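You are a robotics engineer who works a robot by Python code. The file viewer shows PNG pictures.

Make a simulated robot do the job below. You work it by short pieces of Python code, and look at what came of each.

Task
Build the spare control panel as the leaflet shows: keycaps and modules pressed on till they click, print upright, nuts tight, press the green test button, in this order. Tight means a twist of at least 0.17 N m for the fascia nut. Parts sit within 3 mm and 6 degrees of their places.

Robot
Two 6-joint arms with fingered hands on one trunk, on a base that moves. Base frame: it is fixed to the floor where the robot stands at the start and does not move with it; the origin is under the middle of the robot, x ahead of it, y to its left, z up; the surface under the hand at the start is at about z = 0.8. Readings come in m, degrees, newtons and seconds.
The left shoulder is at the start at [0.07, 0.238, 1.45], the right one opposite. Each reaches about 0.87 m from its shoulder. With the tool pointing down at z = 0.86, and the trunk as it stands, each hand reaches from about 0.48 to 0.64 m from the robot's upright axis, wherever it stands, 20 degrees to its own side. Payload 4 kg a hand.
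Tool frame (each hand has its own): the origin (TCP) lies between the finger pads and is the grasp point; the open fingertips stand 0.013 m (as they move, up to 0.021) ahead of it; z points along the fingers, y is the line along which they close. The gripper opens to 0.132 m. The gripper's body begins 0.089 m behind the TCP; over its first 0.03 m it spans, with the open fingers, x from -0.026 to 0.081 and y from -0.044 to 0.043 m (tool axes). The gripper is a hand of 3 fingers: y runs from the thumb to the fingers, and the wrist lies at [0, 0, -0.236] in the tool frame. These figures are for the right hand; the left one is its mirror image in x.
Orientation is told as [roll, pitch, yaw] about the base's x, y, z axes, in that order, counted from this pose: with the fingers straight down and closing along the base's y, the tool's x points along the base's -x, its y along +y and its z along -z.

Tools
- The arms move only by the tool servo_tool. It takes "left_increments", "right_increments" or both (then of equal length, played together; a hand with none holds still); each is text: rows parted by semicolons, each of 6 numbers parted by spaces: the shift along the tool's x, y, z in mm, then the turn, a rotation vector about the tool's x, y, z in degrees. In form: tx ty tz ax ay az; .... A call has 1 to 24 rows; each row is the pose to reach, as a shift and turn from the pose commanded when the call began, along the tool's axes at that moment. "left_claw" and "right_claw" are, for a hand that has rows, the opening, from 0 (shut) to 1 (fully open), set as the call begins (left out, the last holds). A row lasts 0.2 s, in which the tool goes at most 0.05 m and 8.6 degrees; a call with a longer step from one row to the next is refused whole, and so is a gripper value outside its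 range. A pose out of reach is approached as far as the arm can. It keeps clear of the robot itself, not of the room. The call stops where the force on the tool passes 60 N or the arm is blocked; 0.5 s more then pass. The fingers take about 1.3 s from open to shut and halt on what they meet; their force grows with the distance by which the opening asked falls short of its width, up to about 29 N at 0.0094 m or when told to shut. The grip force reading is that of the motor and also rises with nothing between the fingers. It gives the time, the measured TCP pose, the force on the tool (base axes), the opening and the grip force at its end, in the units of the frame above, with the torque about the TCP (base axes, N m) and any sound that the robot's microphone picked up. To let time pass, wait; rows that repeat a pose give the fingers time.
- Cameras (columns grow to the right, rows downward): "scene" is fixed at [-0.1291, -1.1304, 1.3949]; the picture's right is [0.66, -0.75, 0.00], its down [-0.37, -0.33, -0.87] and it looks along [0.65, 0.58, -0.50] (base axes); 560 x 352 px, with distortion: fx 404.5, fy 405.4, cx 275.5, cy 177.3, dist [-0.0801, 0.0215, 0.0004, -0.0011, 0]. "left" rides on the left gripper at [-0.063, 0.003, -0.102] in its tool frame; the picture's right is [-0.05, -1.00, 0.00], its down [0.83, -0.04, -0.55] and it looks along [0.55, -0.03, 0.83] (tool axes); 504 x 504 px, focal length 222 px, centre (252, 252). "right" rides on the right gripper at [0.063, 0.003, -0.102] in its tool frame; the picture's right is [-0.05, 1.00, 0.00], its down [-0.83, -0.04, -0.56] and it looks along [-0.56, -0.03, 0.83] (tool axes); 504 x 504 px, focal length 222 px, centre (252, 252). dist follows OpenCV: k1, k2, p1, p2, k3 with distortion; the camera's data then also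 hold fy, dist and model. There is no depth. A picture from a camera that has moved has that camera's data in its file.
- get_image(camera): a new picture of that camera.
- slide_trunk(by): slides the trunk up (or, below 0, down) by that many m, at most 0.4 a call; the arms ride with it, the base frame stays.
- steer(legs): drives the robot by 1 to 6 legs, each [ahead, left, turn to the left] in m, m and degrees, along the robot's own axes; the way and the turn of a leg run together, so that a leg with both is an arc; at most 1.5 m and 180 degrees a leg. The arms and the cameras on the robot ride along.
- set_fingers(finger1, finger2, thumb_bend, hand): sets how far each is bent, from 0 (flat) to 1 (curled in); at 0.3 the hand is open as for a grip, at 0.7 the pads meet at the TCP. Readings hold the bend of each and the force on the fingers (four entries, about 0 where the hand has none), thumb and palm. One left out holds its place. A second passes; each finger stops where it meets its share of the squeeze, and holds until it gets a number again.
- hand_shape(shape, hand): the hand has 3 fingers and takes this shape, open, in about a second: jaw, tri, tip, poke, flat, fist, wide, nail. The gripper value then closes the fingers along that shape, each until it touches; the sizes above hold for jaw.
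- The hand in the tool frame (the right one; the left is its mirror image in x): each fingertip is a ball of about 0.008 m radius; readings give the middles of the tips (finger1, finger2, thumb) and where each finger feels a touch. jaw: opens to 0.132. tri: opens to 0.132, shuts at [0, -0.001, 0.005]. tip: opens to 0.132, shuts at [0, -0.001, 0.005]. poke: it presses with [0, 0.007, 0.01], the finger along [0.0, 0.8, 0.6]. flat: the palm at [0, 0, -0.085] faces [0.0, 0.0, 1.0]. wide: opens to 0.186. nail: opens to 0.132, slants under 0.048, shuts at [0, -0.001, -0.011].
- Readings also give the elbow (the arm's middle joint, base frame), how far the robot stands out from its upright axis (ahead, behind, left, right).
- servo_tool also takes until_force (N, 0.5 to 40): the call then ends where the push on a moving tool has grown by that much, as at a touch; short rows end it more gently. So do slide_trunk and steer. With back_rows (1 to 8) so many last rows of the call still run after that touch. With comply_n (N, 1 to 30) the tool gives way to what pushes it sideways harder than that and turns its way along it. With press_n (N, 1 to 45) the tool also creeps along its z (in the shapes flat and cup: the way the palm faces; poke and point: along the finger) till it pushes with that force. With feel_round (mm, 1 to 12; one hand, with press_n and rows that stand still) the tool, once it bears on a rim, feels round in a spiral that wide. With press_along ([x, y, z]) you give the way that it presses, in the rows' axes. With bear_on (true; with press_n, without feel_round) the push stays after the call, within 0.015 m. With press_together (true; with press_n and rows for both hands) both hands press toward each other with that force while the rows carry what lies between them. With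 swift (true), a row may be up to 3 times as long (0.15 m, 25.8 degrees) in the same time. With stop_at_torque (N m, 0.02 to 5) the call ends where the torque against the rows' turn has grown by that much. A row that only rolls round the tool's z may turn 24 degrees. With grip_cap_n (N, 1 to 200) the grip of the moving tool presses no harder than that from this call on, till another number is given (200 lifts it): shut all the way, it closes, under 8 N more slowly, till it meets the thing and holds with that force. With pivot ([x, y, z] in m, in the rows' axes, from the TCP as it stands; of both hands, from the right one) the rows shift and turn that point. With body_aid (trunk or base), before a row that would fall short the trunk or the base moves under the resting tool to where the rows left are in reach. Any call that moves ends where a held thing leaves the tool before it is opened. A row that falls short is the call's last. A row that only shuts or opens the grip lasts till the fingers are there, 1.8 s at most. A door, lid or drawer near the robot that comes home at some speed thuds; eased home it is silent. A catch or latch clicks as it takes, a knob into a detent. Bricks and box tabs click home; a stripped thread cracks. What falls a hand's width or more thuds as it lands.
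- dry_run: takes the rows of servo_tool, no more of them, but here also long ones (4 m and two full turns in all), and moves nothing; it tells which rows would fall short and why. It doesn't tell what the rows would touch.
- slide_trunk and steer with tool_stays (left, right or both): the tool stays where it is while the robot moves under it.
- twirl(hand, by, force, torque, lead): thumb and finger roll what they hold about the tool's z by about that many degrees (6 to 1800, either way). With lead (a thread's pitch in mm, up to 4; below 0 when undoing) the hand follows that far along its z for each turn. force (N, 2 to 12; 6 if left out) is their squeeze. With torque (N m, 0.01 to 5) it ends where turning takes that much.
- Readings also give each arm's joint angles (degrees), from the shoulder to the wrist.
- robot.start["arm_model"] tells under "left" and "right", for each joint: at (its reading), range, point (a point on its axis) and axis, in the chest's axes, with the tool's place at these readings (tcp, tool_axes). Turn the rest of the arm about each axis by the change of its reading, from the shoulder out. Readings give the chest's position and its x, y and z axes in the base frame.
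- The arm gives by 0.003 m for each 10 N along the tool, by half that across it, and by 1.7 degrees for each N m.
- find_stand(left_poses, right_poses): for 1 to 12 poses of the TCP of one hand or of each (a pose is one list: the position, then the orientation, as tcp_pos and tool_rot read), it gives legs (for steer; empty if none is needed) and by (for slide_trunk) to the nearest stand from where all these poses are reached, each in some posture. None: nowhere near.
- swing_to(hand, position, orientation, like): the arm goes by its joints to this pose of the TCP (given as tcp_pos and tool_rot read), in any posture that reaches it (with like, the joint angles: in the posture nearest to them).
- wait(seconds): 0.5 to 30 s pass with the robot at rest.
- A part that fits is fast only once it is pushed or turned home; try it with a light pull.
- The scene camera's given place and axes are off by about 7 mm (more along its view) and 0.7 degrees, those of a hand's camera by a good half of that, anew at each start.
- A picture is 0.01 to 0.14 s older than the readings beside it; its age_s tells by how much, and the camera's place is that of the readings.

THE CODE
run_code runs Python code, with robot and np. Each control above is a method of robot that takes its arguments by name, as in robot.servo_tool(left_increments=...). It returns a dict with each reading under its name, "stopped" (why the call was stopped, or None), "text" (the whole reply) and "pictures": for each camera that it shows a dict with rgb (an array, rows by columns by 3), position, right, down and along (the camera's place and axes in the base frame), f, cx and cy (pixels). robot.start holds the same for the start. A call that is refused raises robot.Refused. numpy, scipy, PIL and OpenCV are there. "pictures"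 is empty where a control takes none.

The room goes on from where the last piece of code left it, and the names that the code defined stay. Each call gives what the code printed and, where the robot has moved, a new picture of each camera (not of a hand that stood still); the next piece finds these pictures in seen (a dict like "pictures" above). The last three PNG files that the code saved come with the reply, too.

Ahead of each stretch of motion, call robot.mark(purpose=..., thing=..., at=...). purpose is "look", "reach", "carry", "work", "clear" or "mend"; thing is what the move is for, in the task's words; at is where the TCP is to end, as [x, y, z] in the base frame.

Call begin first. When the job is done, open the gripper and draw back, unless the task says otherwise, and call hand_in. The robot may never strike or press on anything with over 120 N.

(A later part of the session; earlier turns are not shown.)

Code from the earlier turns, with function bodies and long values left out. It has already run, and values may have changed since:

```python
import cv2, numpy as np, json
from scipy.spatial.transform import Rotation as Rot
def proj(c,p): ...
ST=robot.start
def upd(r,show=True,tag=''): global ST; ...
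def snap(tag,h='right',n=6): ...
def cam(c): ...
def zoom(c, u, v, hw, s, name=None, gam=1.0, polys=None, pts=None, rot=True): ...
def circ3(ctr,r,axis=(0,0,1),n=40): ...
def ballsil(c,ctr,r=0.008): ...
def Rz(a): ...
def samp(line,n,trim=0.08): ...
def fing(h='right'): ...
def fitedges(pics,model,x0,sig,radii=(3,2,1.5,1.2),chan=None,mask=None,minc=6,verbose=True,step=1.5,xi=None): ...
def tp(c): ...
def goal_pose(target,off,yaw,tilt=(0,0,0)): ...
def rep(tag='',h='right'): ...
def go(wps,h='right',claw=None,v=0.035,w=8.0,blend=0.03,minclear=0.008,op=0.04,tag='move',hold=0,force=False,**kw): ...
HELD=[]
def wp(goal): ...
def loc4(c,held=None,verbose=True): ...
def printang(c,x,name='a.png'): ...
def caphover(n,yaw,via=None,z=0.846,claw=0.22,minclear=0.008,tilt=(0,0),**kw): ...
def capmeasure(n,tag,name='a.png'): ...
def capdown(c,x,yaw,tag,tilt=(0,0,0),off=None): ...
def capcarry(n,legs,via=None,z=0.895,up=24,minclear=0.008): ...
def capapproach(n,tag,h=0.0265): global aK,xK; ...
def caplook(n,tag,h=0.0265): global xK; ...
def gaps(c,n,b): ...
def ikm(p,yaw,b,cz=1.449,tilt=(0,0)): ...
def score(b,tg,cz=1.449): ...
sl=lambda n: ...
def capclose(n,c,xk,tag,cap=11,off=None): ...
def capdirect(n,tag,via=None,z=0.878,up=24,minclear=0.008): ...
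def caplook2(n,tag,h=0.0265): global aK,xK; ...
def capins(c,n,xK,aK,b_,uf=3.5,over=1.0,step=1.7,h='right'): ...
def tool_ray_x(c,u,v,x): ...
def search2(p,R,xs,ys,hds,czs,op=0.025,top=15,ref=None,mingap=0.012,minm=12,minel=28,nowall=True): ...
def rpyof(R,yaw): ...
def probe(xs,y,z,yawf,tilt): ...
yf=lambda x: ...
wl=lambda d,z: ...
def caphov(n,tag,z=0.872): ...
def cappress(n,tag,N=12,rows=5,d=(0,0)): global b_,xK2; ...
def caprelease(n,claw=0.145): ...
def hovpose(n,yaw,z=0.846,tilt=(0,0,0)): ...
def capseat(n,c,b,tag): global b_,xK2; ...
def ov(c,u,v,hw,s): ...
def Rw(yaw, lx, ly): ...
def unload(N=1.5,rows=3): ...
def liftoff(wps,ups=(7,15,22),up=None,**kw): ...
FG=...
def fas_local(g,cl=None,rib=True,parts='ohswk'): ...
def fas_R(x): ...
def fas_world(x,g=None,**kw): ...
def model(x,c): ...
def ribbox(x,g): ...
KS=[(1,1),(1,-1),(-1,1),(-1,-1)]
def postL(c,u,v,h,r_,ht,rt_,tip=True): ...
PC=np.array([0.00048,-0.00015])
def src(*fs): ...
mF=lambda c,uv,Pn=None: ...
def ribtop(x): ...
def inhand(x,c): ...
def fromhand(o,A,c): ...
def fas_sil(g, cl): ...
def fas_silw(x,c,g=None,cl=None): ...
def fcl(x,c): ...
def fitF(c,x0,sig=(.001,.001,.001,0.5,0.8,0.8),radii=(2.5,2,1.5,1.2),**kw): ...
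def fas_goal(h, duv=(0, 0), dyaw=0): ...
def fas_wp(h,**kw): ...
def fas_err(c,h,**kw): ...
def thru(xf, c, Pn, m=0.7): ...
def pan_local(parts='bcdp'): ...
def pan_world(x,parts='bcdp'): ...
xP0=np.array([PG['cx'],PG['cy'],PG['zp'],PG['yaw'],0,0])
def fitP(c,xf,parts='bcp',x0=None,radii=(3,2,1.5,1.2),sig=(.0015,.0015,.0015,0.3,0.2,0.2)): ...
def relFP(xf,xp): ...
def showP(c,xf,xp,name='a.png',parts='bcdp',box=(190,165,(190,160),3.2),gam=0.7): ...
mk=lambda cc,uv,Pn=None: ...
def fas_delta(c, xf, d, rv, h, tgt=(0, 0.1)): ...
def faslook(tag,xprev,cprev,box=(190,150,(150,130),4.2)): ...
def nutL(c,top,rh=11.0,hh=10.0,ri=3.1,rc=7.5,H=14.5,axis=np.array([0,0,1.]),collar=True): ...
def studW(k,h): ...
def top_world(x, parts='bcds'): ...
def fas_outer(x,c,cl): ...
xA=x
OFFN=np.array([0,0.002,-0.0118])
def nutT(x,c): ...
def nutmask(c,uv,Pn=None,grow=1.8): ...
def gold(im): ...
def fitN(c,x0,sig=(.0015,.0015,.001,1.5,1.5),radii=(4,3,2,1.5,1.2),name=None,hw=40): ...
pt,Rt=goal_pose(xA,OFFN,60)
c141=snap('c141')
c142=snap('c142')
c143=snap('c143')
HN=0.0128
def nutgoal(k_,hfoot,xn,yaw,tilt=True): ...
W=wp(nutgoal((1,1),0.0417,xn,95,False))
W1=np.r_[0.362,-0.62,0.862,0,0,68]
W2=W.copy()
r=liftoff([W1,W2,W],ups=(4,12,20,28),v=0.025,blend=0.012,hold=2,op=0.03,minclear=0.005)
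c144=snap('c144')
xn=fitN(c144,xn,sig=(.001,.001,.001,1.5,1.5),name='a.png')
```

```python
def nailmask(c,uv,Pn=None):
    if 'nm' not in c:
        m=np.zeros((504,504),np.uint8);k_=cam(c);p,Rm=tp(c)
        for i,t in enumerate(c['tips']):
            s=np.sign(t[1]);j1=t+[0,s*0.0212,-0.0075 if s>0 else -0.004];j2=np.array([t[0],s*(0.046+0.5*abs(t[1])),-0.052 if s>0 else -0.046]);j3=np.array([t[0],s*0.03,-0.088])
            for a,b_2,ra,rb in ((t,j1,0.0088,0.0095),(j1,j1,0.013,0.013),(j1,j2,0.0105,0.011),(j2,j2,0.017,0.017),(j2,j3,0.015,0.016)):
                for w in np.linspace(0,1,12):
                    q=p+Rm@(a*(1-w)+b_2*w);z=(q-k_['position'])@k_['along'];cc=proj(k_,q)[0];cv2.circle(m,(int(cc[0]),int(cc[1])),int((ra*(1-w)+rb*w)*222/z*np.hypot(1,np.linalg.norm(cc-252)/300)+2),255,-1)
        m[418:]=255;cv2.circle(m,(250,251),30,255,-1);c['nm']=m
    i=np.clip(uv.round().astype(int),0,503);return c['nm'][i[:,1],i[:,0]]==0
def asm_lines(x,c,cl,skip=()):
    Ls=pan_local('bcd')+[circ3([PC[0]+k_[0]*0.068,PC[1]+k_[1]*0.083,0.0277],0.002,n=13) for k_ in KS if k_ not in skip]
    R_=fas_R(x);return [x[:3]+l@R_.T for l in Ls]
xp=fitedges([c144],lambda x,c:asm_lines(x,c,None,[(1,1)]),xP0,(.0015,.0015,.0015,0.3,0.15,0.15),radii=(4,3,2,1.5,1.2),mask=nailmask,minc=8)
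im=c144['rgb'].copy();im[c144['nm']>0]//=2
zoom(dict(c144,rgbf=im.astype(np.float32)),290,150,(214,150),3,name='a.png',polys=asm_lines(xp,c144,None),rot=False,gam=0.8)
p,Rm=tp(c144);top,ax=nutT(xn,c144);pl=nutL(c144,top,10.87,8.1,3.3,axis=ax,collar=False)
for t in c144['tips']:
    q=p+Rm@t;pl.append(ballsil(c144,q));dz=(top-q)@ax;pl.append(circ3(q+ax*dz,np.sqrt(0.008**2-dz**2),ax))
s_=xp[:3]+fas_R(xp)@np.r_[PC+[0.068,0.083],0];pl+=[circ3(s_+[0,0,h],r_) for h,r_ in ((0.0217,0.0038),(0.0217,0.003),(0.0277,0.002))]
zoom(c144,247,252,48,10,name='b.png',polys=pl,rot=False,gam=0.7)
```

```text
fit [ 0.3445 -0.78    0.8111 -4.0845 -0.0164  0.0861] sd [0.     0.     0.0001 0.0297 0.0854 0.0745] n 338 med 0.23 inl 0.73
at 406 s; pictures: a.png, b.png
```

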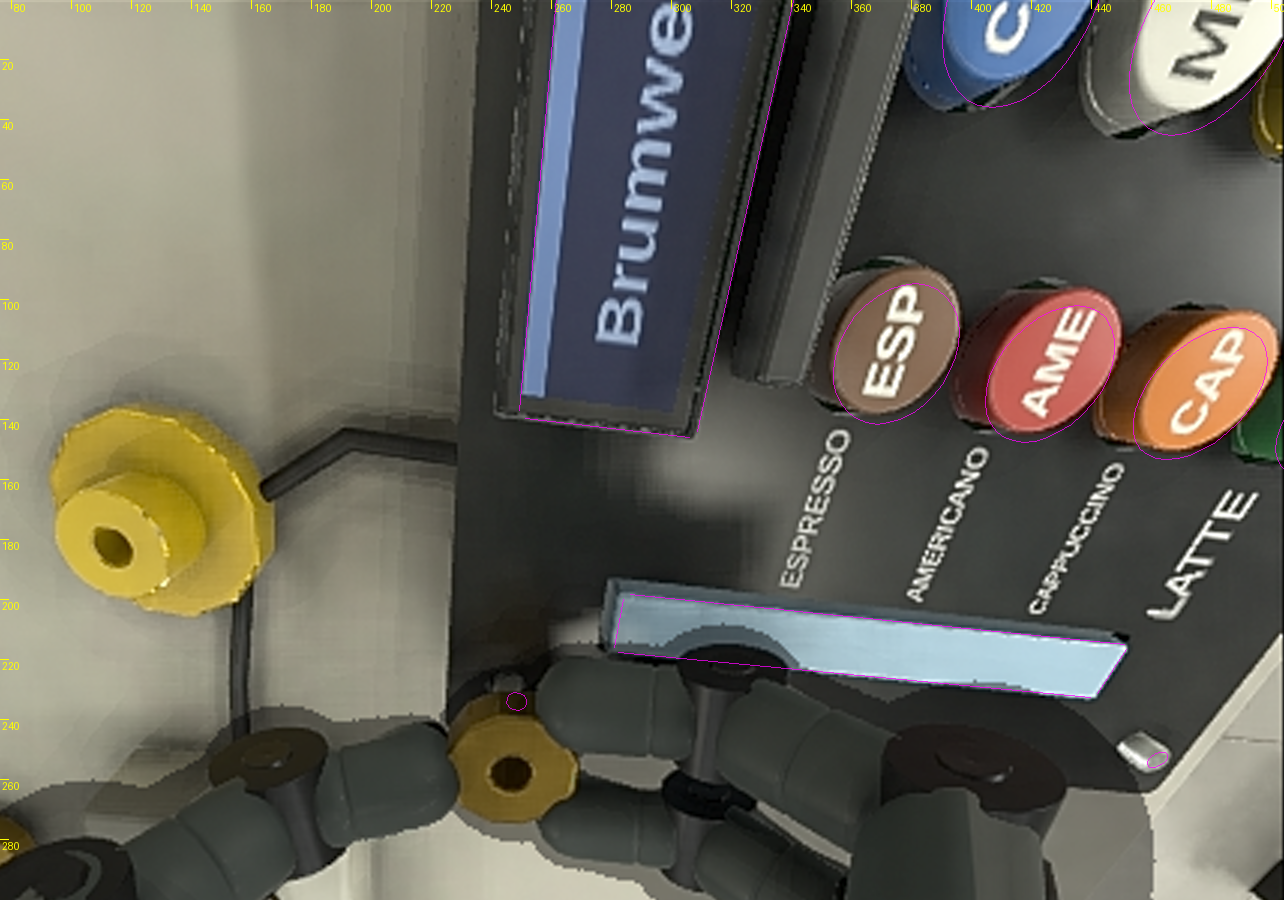

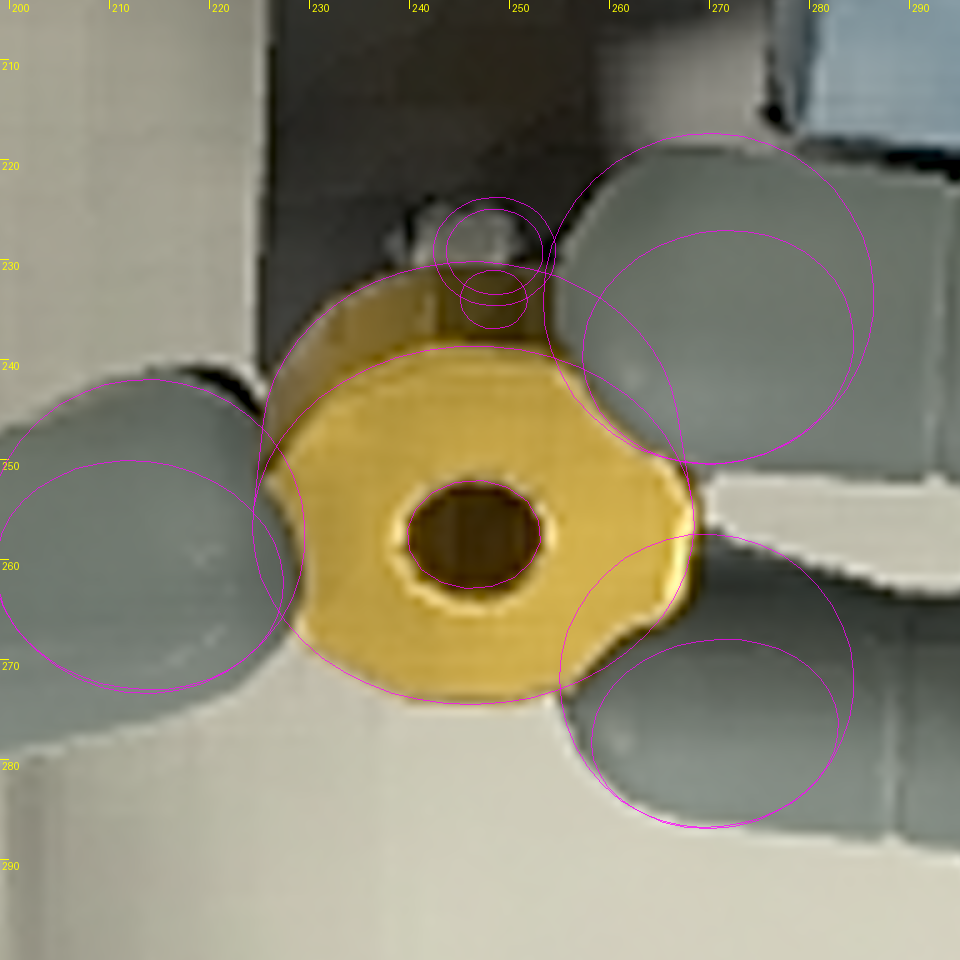

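```python
FREL=np.array([-0.15,-0.26,21.6,-0.25])  # fascia in the panel frame: du, dv (mm from PC), top height, yaw
def asm_local(cl,skip=(),parts='bcsfD'):
    Ls=pan_local(''.join(q for q in parts if q in 'bc'))
    if 's' in parts: Ls+=[circ3([PC[0]+k_[0]*0.068,PC[1]+k_[1]*0.083,0.0277],0.002,n=13) for k_ in KS if k_ not in skip]
    if 'f' in parts:
        o=np.r_[PC+FREL[:2]/1000,FREL[2]/1000];Ls+=[o+l@Rz(FREL[3]).T for l in fas_sil(FG,cl-o*1000)[:4]]
    return Ls
def coarse(c,Ls,mask,rng=0.004,st=0.0005,rz=0.003):
    k_=cam(c);Pn=[];Tn=[]
    for l in Ls:
        n=int(np.clip(np.linalg.norm(np.diff(proj(k_,l),axis=0))/3,2,60)) if len(l)==2 else 0;a,b_2=samp(l,n);Pn.append(a);Tn.append(b_2)
    Pn=np.vstack(Pn);Tn=np.vstack(Tn);uv=proj(k_,Pn);ok=(uv>8).all(1)&(uv<495).all(1)&((Pn-k_['position'])@k_['along']>0.02)&mask(c,uv,Pn);Pn,Tn,uv=Pn[ok],Tn[ok],uv[ok]
    d=proj(k_,Pn+Tn/np.linalg.norm(Tn,axis=1,keepdims=True)*1e-4)-uv;d/=np.linalg.norm(d,axis=1,keepdims=True);nr=np.stack([d[:,1],-d[:,0]],1)
    im=cv2.GaussianBlur(c['rgbf'],(0,0),1.0);gx=cv2.Sobel(im,cv2.CV_32F,1,0)/8;gy=cv2.Sobel(im,cv2.CV_32F,0,1)/8
    g=np.arange(-rng,rng+1e-6,st);D=np.array(np.meshgrid(g,g,np.arange(-rz,rz+1e-6,st*1.5))).reshape(3,-1).T
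    U=proj(k_,(Pn[None]+D[:,None]).reshape(-1,3)).reshape(len(D),-1,2).astype(np.float32)
    s=cv2.remap(gx,U[...,0],U[...,1],cv2.INTER_LINEAR)*nr[None,:,0,None]+cv2.remap(gy,U[...,0],U[...,1],cv2.INTER_LINEAR)*nr[None,:,1,None]
    sc=np.sqrt(np.linalg.norm(s,axis=2)).mean(1);return D[sc.argmax()]
def locA(c,skip=(),name=None,mask=None,parts='bcsf'):
    mask=mask or nailmask;cl=fas_R(xP0).T@(cam(c)['position']-xP0[:3])*1000;Ll=asm_local(cl,skip,parts)
    def m(x,cc): R_=fas_R(x);return [x[:3]+l@R_.T for l in Ll]
    xi=xP0.copy();xi[:3]+=coarse(c,m(xP0,c),mask)
    xp=fitedges([c],m,xP0,(.002,.002,.002,0.25,0.12,0.12),radii=(2,1.5,1.2),mask=mask,minc=8,xi=xi,verbose=False)
    print('panel',((xp-xP0)[:3]*1000).round(2),(xp-xP0)[3:].round(2))
    if name: zoom(c,252,210,(252,210),2.5,name=name,polys=m(xp,c),rot=False,gam=0.8)
    return xp
def studT(c,xp,k_,h):
    p,Rm=tp(c);return Rm.T@(xp[:3]+fas_R(xp)@np.r_[PC+[k_[0]*0.068,k_[1]*0.083],h]-p)
xp=locA(c144,[(1,1)],'a.png');print('stud tip in tool',(studT(c144,xp,(1,1),0.0277)*1000).round(2))
p,Rm=tp(c144);s_=xp[:3]+fas_R(xp)@np.r_[PC+[0.068,0.083],0];pl=[circ3(s_+[0,0,h],r_) for h,r_ in ((0.0217,0.0038),(0.0217,0.003),(0.0277,0.002))]
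zoom(c144,247,235,24,16,name='b.png',polys=pl,rot=False,gam=0.5)
```

```text
panel [ 1.47 -1.21  0.91] [ 0.16  0.32 -0.44]
stud tip in tool [ 1.9  -1.85  6.55]
at 406 s; pictures: a.png, b.png
```

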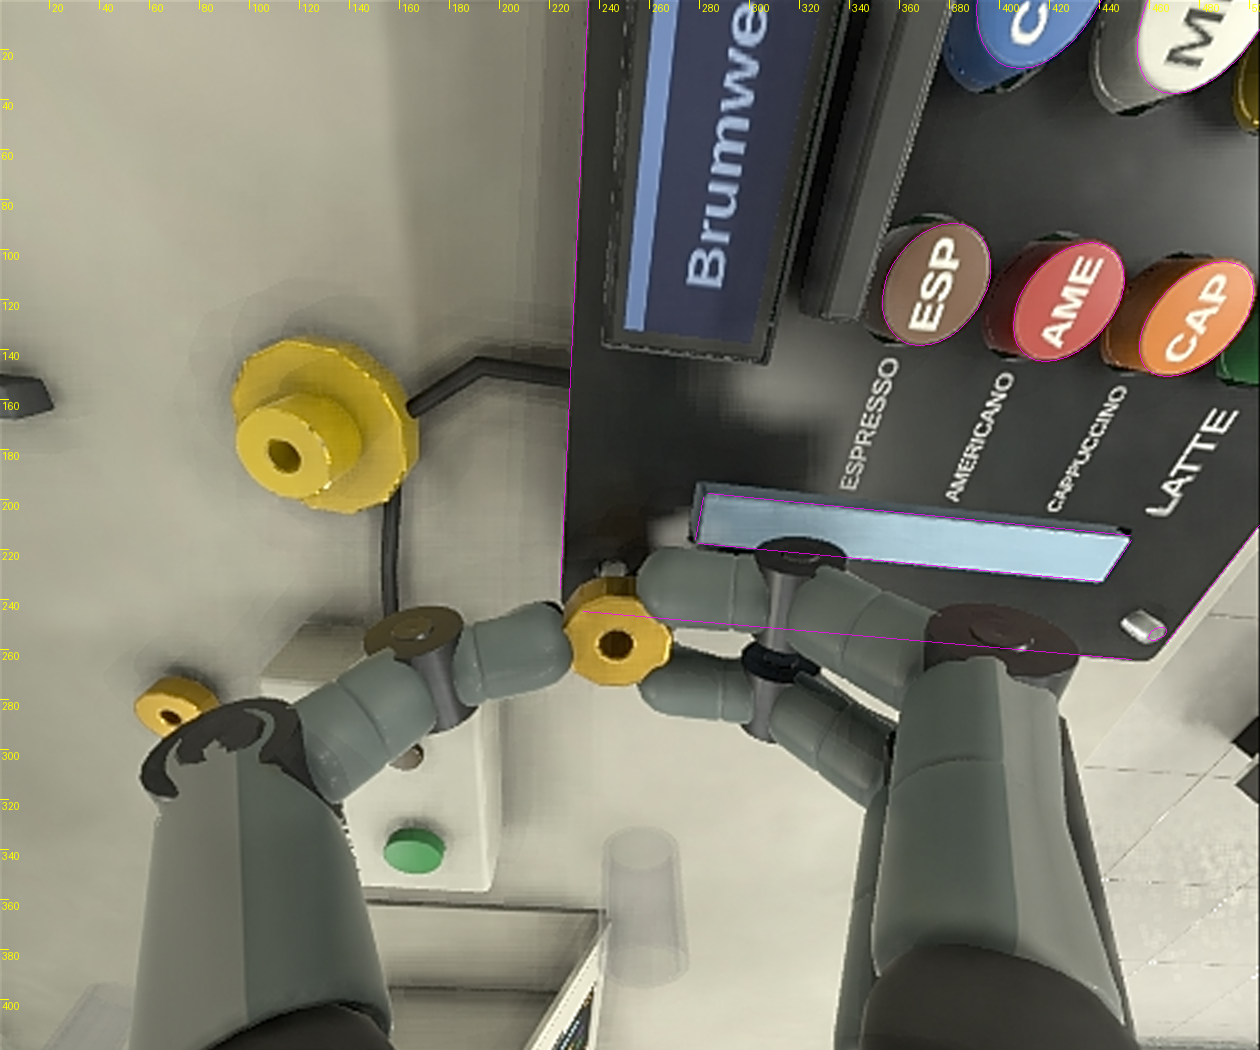

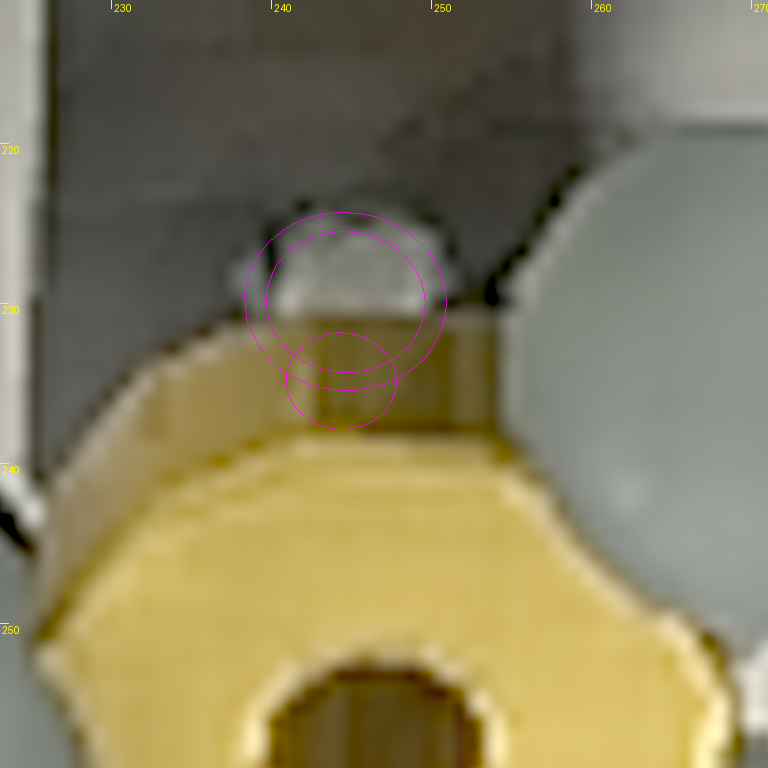

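```python
def rowsS(rows): return ';'.join(' '.join('%.2f'%z for z in list(x)+[0]*(6-len(x))) for x in rows)
rows=[[1.3,-0.7,z] for z in (2.5,5.5,7.5,8.7,9.7,10.7,11.7,12.7,13.7)]
r=robot.servo_tool(right_increments=rowsS(rows),until_force=2.5);upd(r,False);rep('lower','right');fing()
c145=snap('c145');xn=fitN(c145,xn,sig=(.001,.001,.001,1.5,1.5),name='b.png');xp=locA(c145,[(1,1)]);print('stud tip in tool',(studT(c145,xp,(1,1),0.0277)*1000).round(2))
```

```text
lower t 407.9 p [0.4185, -0.7028, 0.8362] rot [-0.3, -0.2, 94.9] F [-1.2, 2.3, -1.8] T [-0.03, 0.0, 0.02] w 0.0112 g 8.2 stop stopped in row 9 (right hand): the force on the tool changed by as much as  {'right_touch': [[0.0074, 0.007, -0.0107], [-0.0069, 0.0069, -0.0114], [-0.0003, -0.0112, -0.0116]]}
tips [[0.0116, 0.0114, -0.0115], [-0.0122, 0.0111, -0.0114], [-0.0002, -0.0183, -0.0126]] bend [0.73, 0.73, 0.54] ff [4.0, 4.5, 0.0, 0.0, 6.4, 0.0]
nut [  1.81  -0.49 -16.49] [1.18 0.35]
panel [-0.29 -1.02 -0.39] [-0.07  0.1  -0.32]
stud tip in tool [ 1.17 -0.89 -4.5 ]
at 408 s; pictures: scene, right, b.png
```

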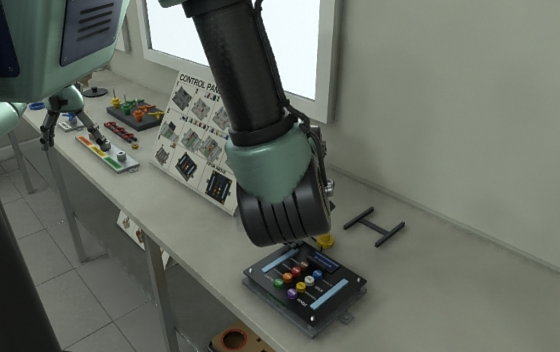

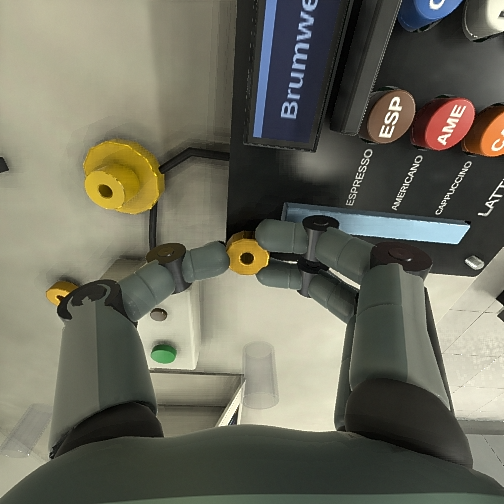

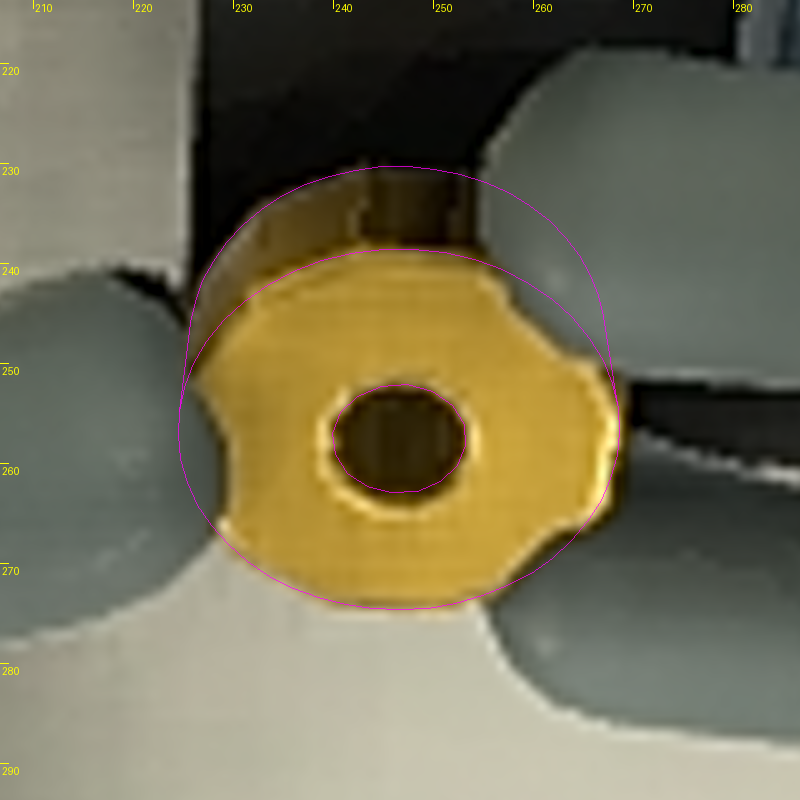

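```python
robot.mark(purpose='work',thing='fascia nut',at=[0.4185,-0.7028,0.832])
def turn(deg,step=18,piv=(0,0),press=2.5,tq=0.12,hold=0,tag='turn',dz=0,**kw):
    n=int(np.ceil(abs(deg)/step));rows=[[0,0,dz*(i+1)/n,0,0,deg*(i+1)/n] for i in range(n)];rows+=rows[-1:]*hold
    if press: kw['press_n']=press
    if tq: kw['stop_at_torque']=tq
    if np.any(piv): kw['pivot']=[piv[0]/1000,piv[1]/1000,-0.011]
    r=robot.servo_tool(right_increments=rowsS(rows),**kw);upd(r,False);rep(tag,'right');fing();print('j7',ST['right_joint angles'][6]);return r
try:
    r=turn(144,18,(1.2,-0.6))
    print(r['text'])
except robot.Refused as ex: print('refused',ex)
```

```text
turn t 410.0 p [0.4218, -0.7036, 0.8352] rot [0.2, -0.2, -49.2] F [-2.6, 2.4, 2.1] T [-0.02, -0.03, 0.0] w 0.0114 g 8.4 stop  {'right_touch': [[0.0085, 0.0081, -0.0106], [-0.0069, 0.0071, -0.0116], [0.0007, -0.0113, -0.013]]}
tips [[0.0116, 0.0114, -0.0115], [-0.0122, 0.0111, -0.0114], [-0.0004, -0.0172, -0.0136]] bend [0.73, 0.73, 0.54] ff [6.6, 3.1, 0.1, 0.1, 7.6, 0.1]
j7 -4.7
t: 410.0
left_tcp_pos: [0.1917, -0.1898, 0.9861]
left_tool_rot: [0.0, 0.1, 35.5]
left_ft_force: [0.0, -0.6, -0.8]
left_wrist_torque: [0.02, -0.01, 0.01]
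left_grip_width: 0.1323
left_finger_force: 0.0
left_shape: jaw
left_bend: [0.3, 0.3, 0.3]
left_finger forces: [0.0, 0.0, 0.0, 0.0, 0.1, 0.0]
left_fingertips: [[-0.0125, 0.0735, 0.0054], [0.0121, 0.0747, 0.0052], [0.0003, -0.0758, 0.004]]
left_joint angles: [11.8, -5.2, 0.0, 98.1, -5.4, -109.9, 89.2]
left_elbow: [-0.058, -0.3695, 1.1423]
right_tcp_pos: [0.4218, -0.7036, 0.8352]
right_tool_rot: [0.2, -0.2, -49.2]
right_ft_force: [-2.6, 2.4, 2.1]
right_wrist_torque: [-0.02, -0.03, 0.0]
right_grip_width: 0.0114
right_finger_force: 8.4
right_shape: nail
right_bend: [0.73, 0.73, 0.54]
right_finger forces: [6.6, 3.1, 0.1, 0.1, 7.6, 0.1]
right_fingertips: [[0.0116, 0.0114, -0.0115], [-0.0122, 0.0111, -0.0114], [-0.0004, -0.0172, -0.0136]]
right_touch: [[0.0085, 0.0081, -0.0106], [-0.0069, 0.0071, -0.0116], [0.0007, -0.0113, -0.013]]
right_joint angles: [-9.5, 17.6, 0.0, 91.8, 17.4, -81.9, -4.7]
right_elbow: [0.1675, -0.88, 1.1421]
right joints allow a turn about the tool's z of: [170.0, -160.0]
trunk travel left (down, up): [-0.896, 0.044]
robot x, y, heading: [-0.071, -0.6348, 35.5]
stands out: [0.56, 0.263, 0.298, 0.395]
chest position: [-0.0696, -0.6345, 1.4504]
chest axes: [[0.8133, 0.5819, -0.0015], [-0.5819, 0.8133, -0.0002], [0.0011, 0.0011, 1.0]]
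at 410 s; pictures: scene, right
```

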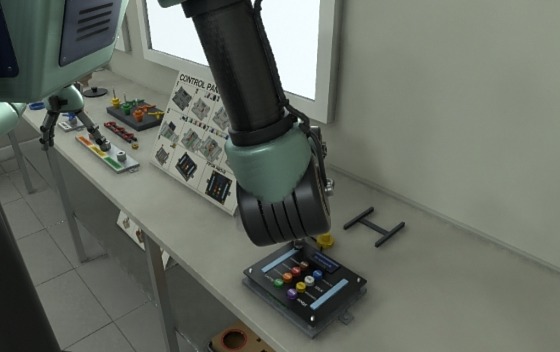

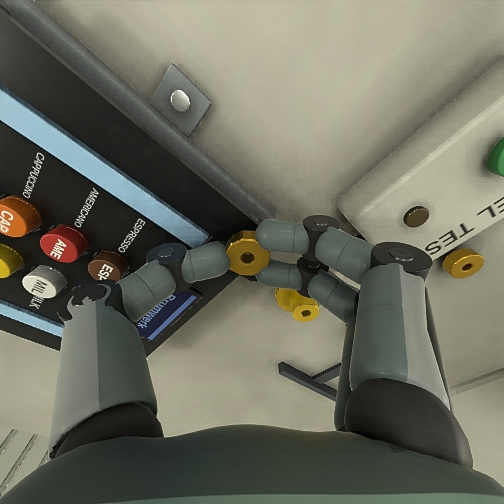

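```python
def nutstate(tag,k_,name='b.png',pname=None,skip=None):
    global xn
    c=snap(tag);xn=fitN(c,xn,sig=(.001,.001,.001,1.5,1.5),name=name);xp=locA(c,skip or DONE+[k_],pname);s=studT(c,xp,k_,0.0277)*1000
    # nut top height over the plate, with the nut taken to be on the stud's axis
    p,Rm=tp(c);o=cam(c)['position'];top,_=nutT(xn,c);Rp=fas_R(xp);a=Rp.T@(o-xp[:3]);d=Rp.T@(top-o);q=np.r_[PC+[k_[0]*0.068,k_[1]*0.083]]
    t=((q-a[:2])@d[:2])/(d[:2]@d[:2]);hit=a+t*d
    print('stud tip in tool',s.round(2),'nut top h (by size)',round((a+d)[2]*1000,2),'(by ray)',round(hit[2]*1000,2),'miss',round(np.linalg.norm(hit[:2]-q)*1000,2));return c,xp
DONE=[]
c146,xp=nutstate('c146',(1,1),pname='a.png')
```

```text
nut [  2.5   -0.26 -17.39] [ 1.84 -0.24]
panel [ 0.9  -0.26  0.04] [ 0.02 -0.16 -0.09]
stud tip in tool [ 1.23 -0.4  -5.28] nut top h (by size) 39.81 (by ray) 37.99 miss 0.01
at 410 s; pictures: b.png, a.png
```

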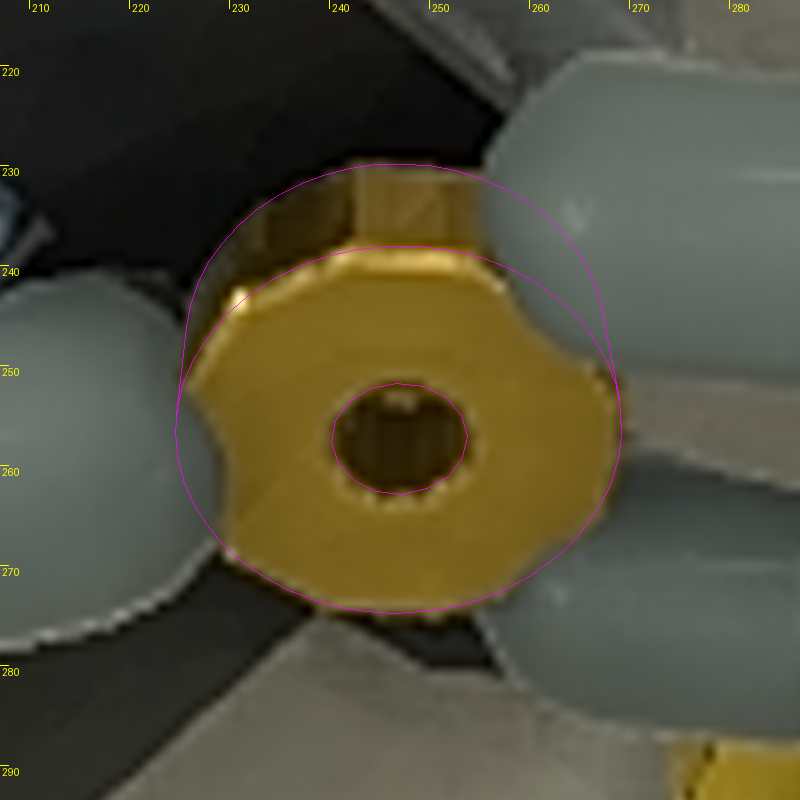

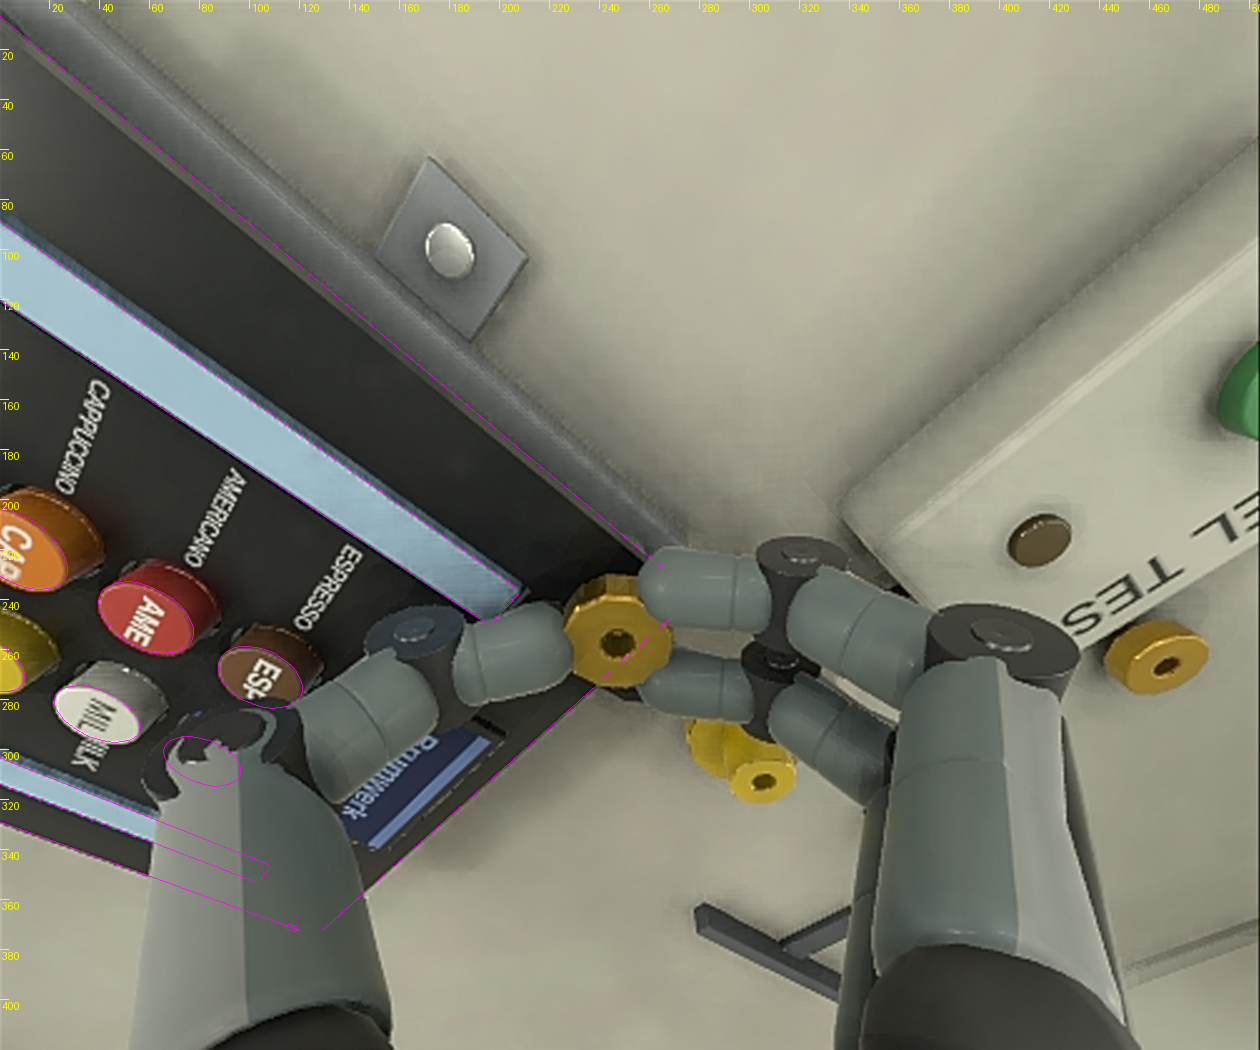

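```python
def turn(deg,step=23,piv=(0,0),press=2.5,tq=0.12,hold=0,tag='turn',dz=0,sh=(0,0),**kw):
    n=int(np.ceil(abs(deg)/step));rows=[[sh[0],sh[1],dz*(i+1)/n,0,0,deg*(i+1)/n] for i in range(n)];rows+=rows[-1:]*hold
    if press: kw['press_n']=press
    if tq: kw['stop_at_torque']=tq
    if np.any(piv): kw['pivot']=[piv[0]/1000,piv[1]/1000,-0.011]
    r=robot.servo_tool(right_increments=rowsS(rows),**kw);upd(r,False);rep(tag,'right');fing();print('j7',ST['right_joint angles'][6]);return r
r=turn(161,23,(1.0,-0.5),sh=(0.5,0.1))
c147,xp=nutstate('c147',(1,1),pname='a.png')
```

```text
turn t 412.4 p [0.42, -0.7039, 0.8343] rot [-0.2, 0.3, 150.1] F [0.1, 1.2, 2.7] T [0.01, 0.03, -0.02] w 0.0115 g 7.9 stop  {'right_touch': [[0.0067, 0.0079, -0.0107], [-0.0073, 0.0071, -0.0112], [0.0003, -0.0114, -0.0133]]}
tips [[0.0116, 0.0114, -0.0115], [-0.0122, 0.0111, -0.0114], [-0.0004, -0.0185, -0.013]] bend [0.73, 0.73, 0.54] ff [4.6, 4.5, 0.0, 0.0, 7.7, 0.0]
j7 156.1
nut [  2.56  -0.48 -18.51] [0.81 0.61]
panel [-0.77 -0.36 -1.65] [0.12 0.08 0.03]
stud tip in tool [-1.36 -0.24 -4.68] nut top h (by size) 41.56 (by ray) 36.14 miss 0.54
at 412 s; pictures: scene, right, b.png, a.png
```

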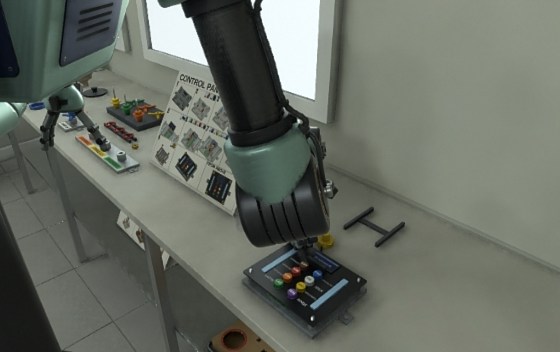

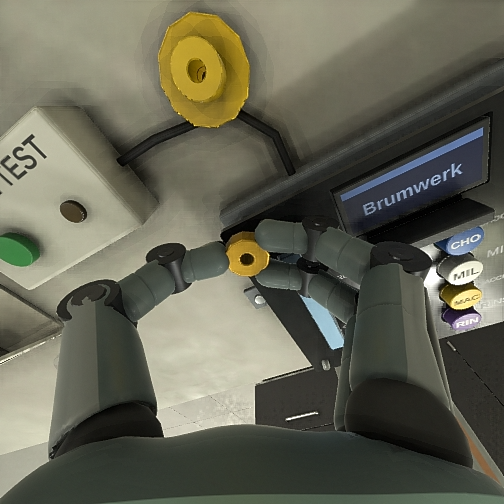

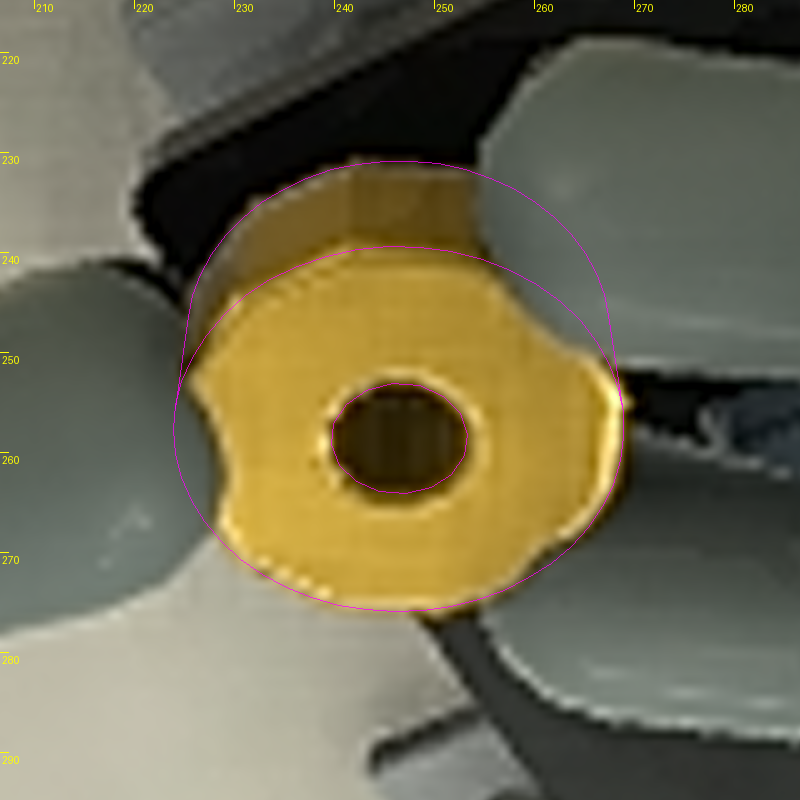

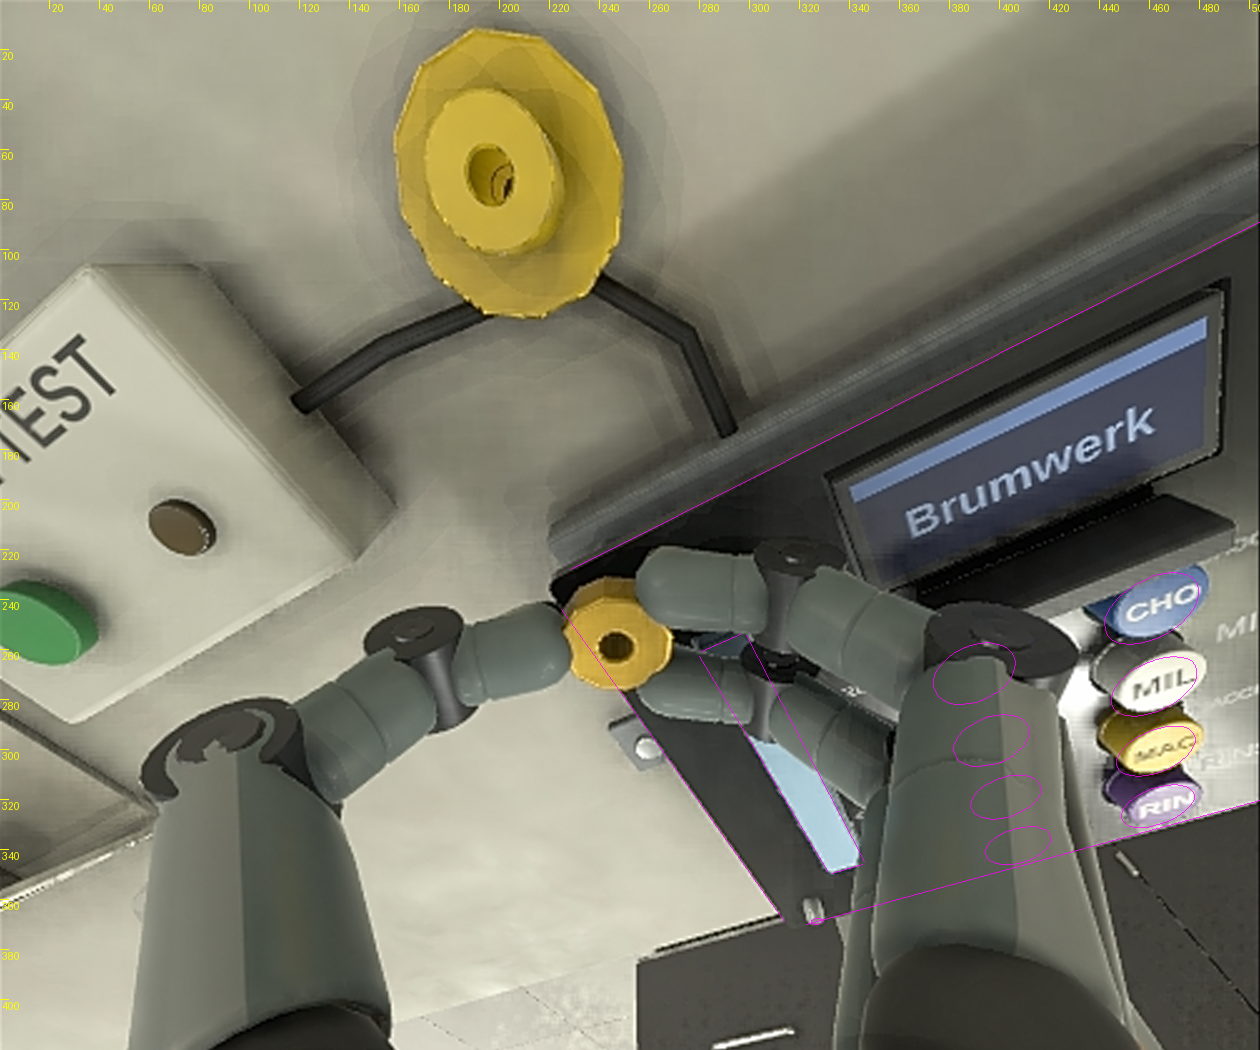

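```python
RN=11.0
def fitN(c,x0,sig=(.0015,.0015,.001,1.5,1.5),radii=(4,3,2,1.5,1.2),name=None,hw=40):
    def m(x,cc): top,ax=nutT(x,cc);return nutL(cc,top,11.03,8.2,3.45,axis=ax,collar=False)
    x=fitedges([c],m,x0,sig,radii=radii,mask=nutmask,verbose=False);print('nut',(x[:3]*1000).round(2),x[3:].round(2))
    if name: uv=proj(cam(c),nutT(x,c)[0])[0];zoom(c,uv[0],uv[1]-4,hw,400/hw,name=name,polys=m(x,c),gam=0.85,rot=False)
    return x
def rewind(deg,piv,z0=-1.2,zmid=-3.5,zend=-2.2,claw=0.19,step=23.5,hold=1,sh=(0,0)):
    n=int(np.ceil(deg/step));rows=[[0,0,z0,0,0,0]]
    for i in range(n):
        z=zmid if i<n-2 else (zmid+zend)/2 if i==n-2 else zend;s=np.array(sh)*(i+1)/n;rows.append([s[0],s[1],z,0,0,-deg*(i+1)/n])
    rows+=rows[-1:]*hold
    r=robot.servo_tool(right_increments=rowsS(rows),right_claw=claw,pivot=[piv[0]/1000,piv[1]/1000,-0.011]);upd(r,False);rep('rewind','right');fing();print('j7',ST['right_joint angles'][6]);return r
r=rewind(316,(0.7,-0.5))
xn[:]=[0.0007,-0.0005,-0.0146,0,0]
c148,xp=nutstate('c148',(1,1),pname='a.png')
```

```text
Traceback (most recent call last):
  File "code268", line 13, in <module>
    r=rewind(316,(0.7,-0.5))
  File "code268", line 12, in rewind
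    r=robot.servo_tool(right_increments=rowsS(rows),right_claw=claw,pivot=[piv[0]/1000,piv[1]/1000,-0.011]);upd(r,False);rep('rewind','right');fing();print('j7',ST['right_joint angles'][6]);return r
Refused: row 2 steps farther than a row can; nothing moved
at 412 s; pictures: scene
```

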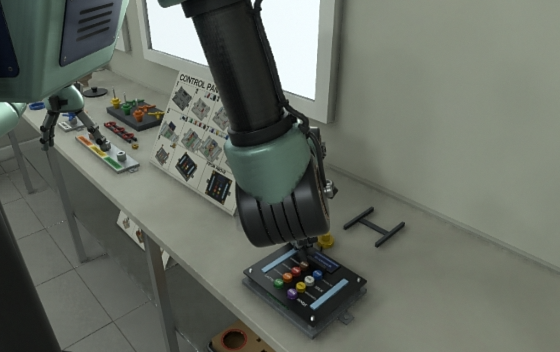

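```python
def rewind(deg,piv,z0=-2.6,zmid=-3.4,zend=-2.2,claw=0.19,step=23.5,hold=1,sh=(0,0)):
    n=int(np.ceil(deg/step));rows=[[0,0,z0,0,0,0]]
    for i in range(n):
        z=max(zmid,min(z0-0.4*(i+1),zend-0.35*(n-1-i)) if i>n/2 and False else (z0-0.4*(i+1) if i<n/2 else zend-0.35*(n-1-i)));s=np.array(sh)*(i+1)/n;rows.append([s[0],s[1],z,0,0,-deg*(i+1)/n])
    rows+=rows[-1:]*hold
    r=robot.servo_tool(right_increments=rowsS(rows),right_claw=claw,pivot=[piv[0]/1000,piv[1]/1000,-0.011]);upd(r,False);rep('rewind','right');fing();print('j7',ST['right_joint angles'][6]);return r
r=rewind(316,(0.7,-0.5))
xn[:]=[0.0007,-0.0005,-0.0146,0,0]
c148,xp=nutstate('c148',(1,1),pname='a.png')
```

```text
rewind t 416.1 p [0.4199, -0.7024, 0.8356] rot [-0.2, -0.2, 106.2] F [-1.2, -0.2, 0.5] T [0.03, -0.01, -0.01] w 0.0246 g 0.1 stop  
tips [[0.0115, 0.0203, -0.0108], [-0.0116, 0.0214, -0.0107], [0.0002, -0.0216, -0.0117]] bend [0.68, 0.68, 0.51] ff [0.0, 0.0, 0.0, 0.0, 0.0, 0.1]
j7 -159.9
nut [  0.47  -0.61 -14.76] [0.21 0.57]
panel [ 0.73 -0.73 -0.96] [0.22 0.01 0.05]
stud tip in tool [ 0.87 -0.15 -3.96] nut top h (by size) 38.5 (by ray) 39.07 miss 0.38
at 416 s; pictures: scene, right, b.png, a.png
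```

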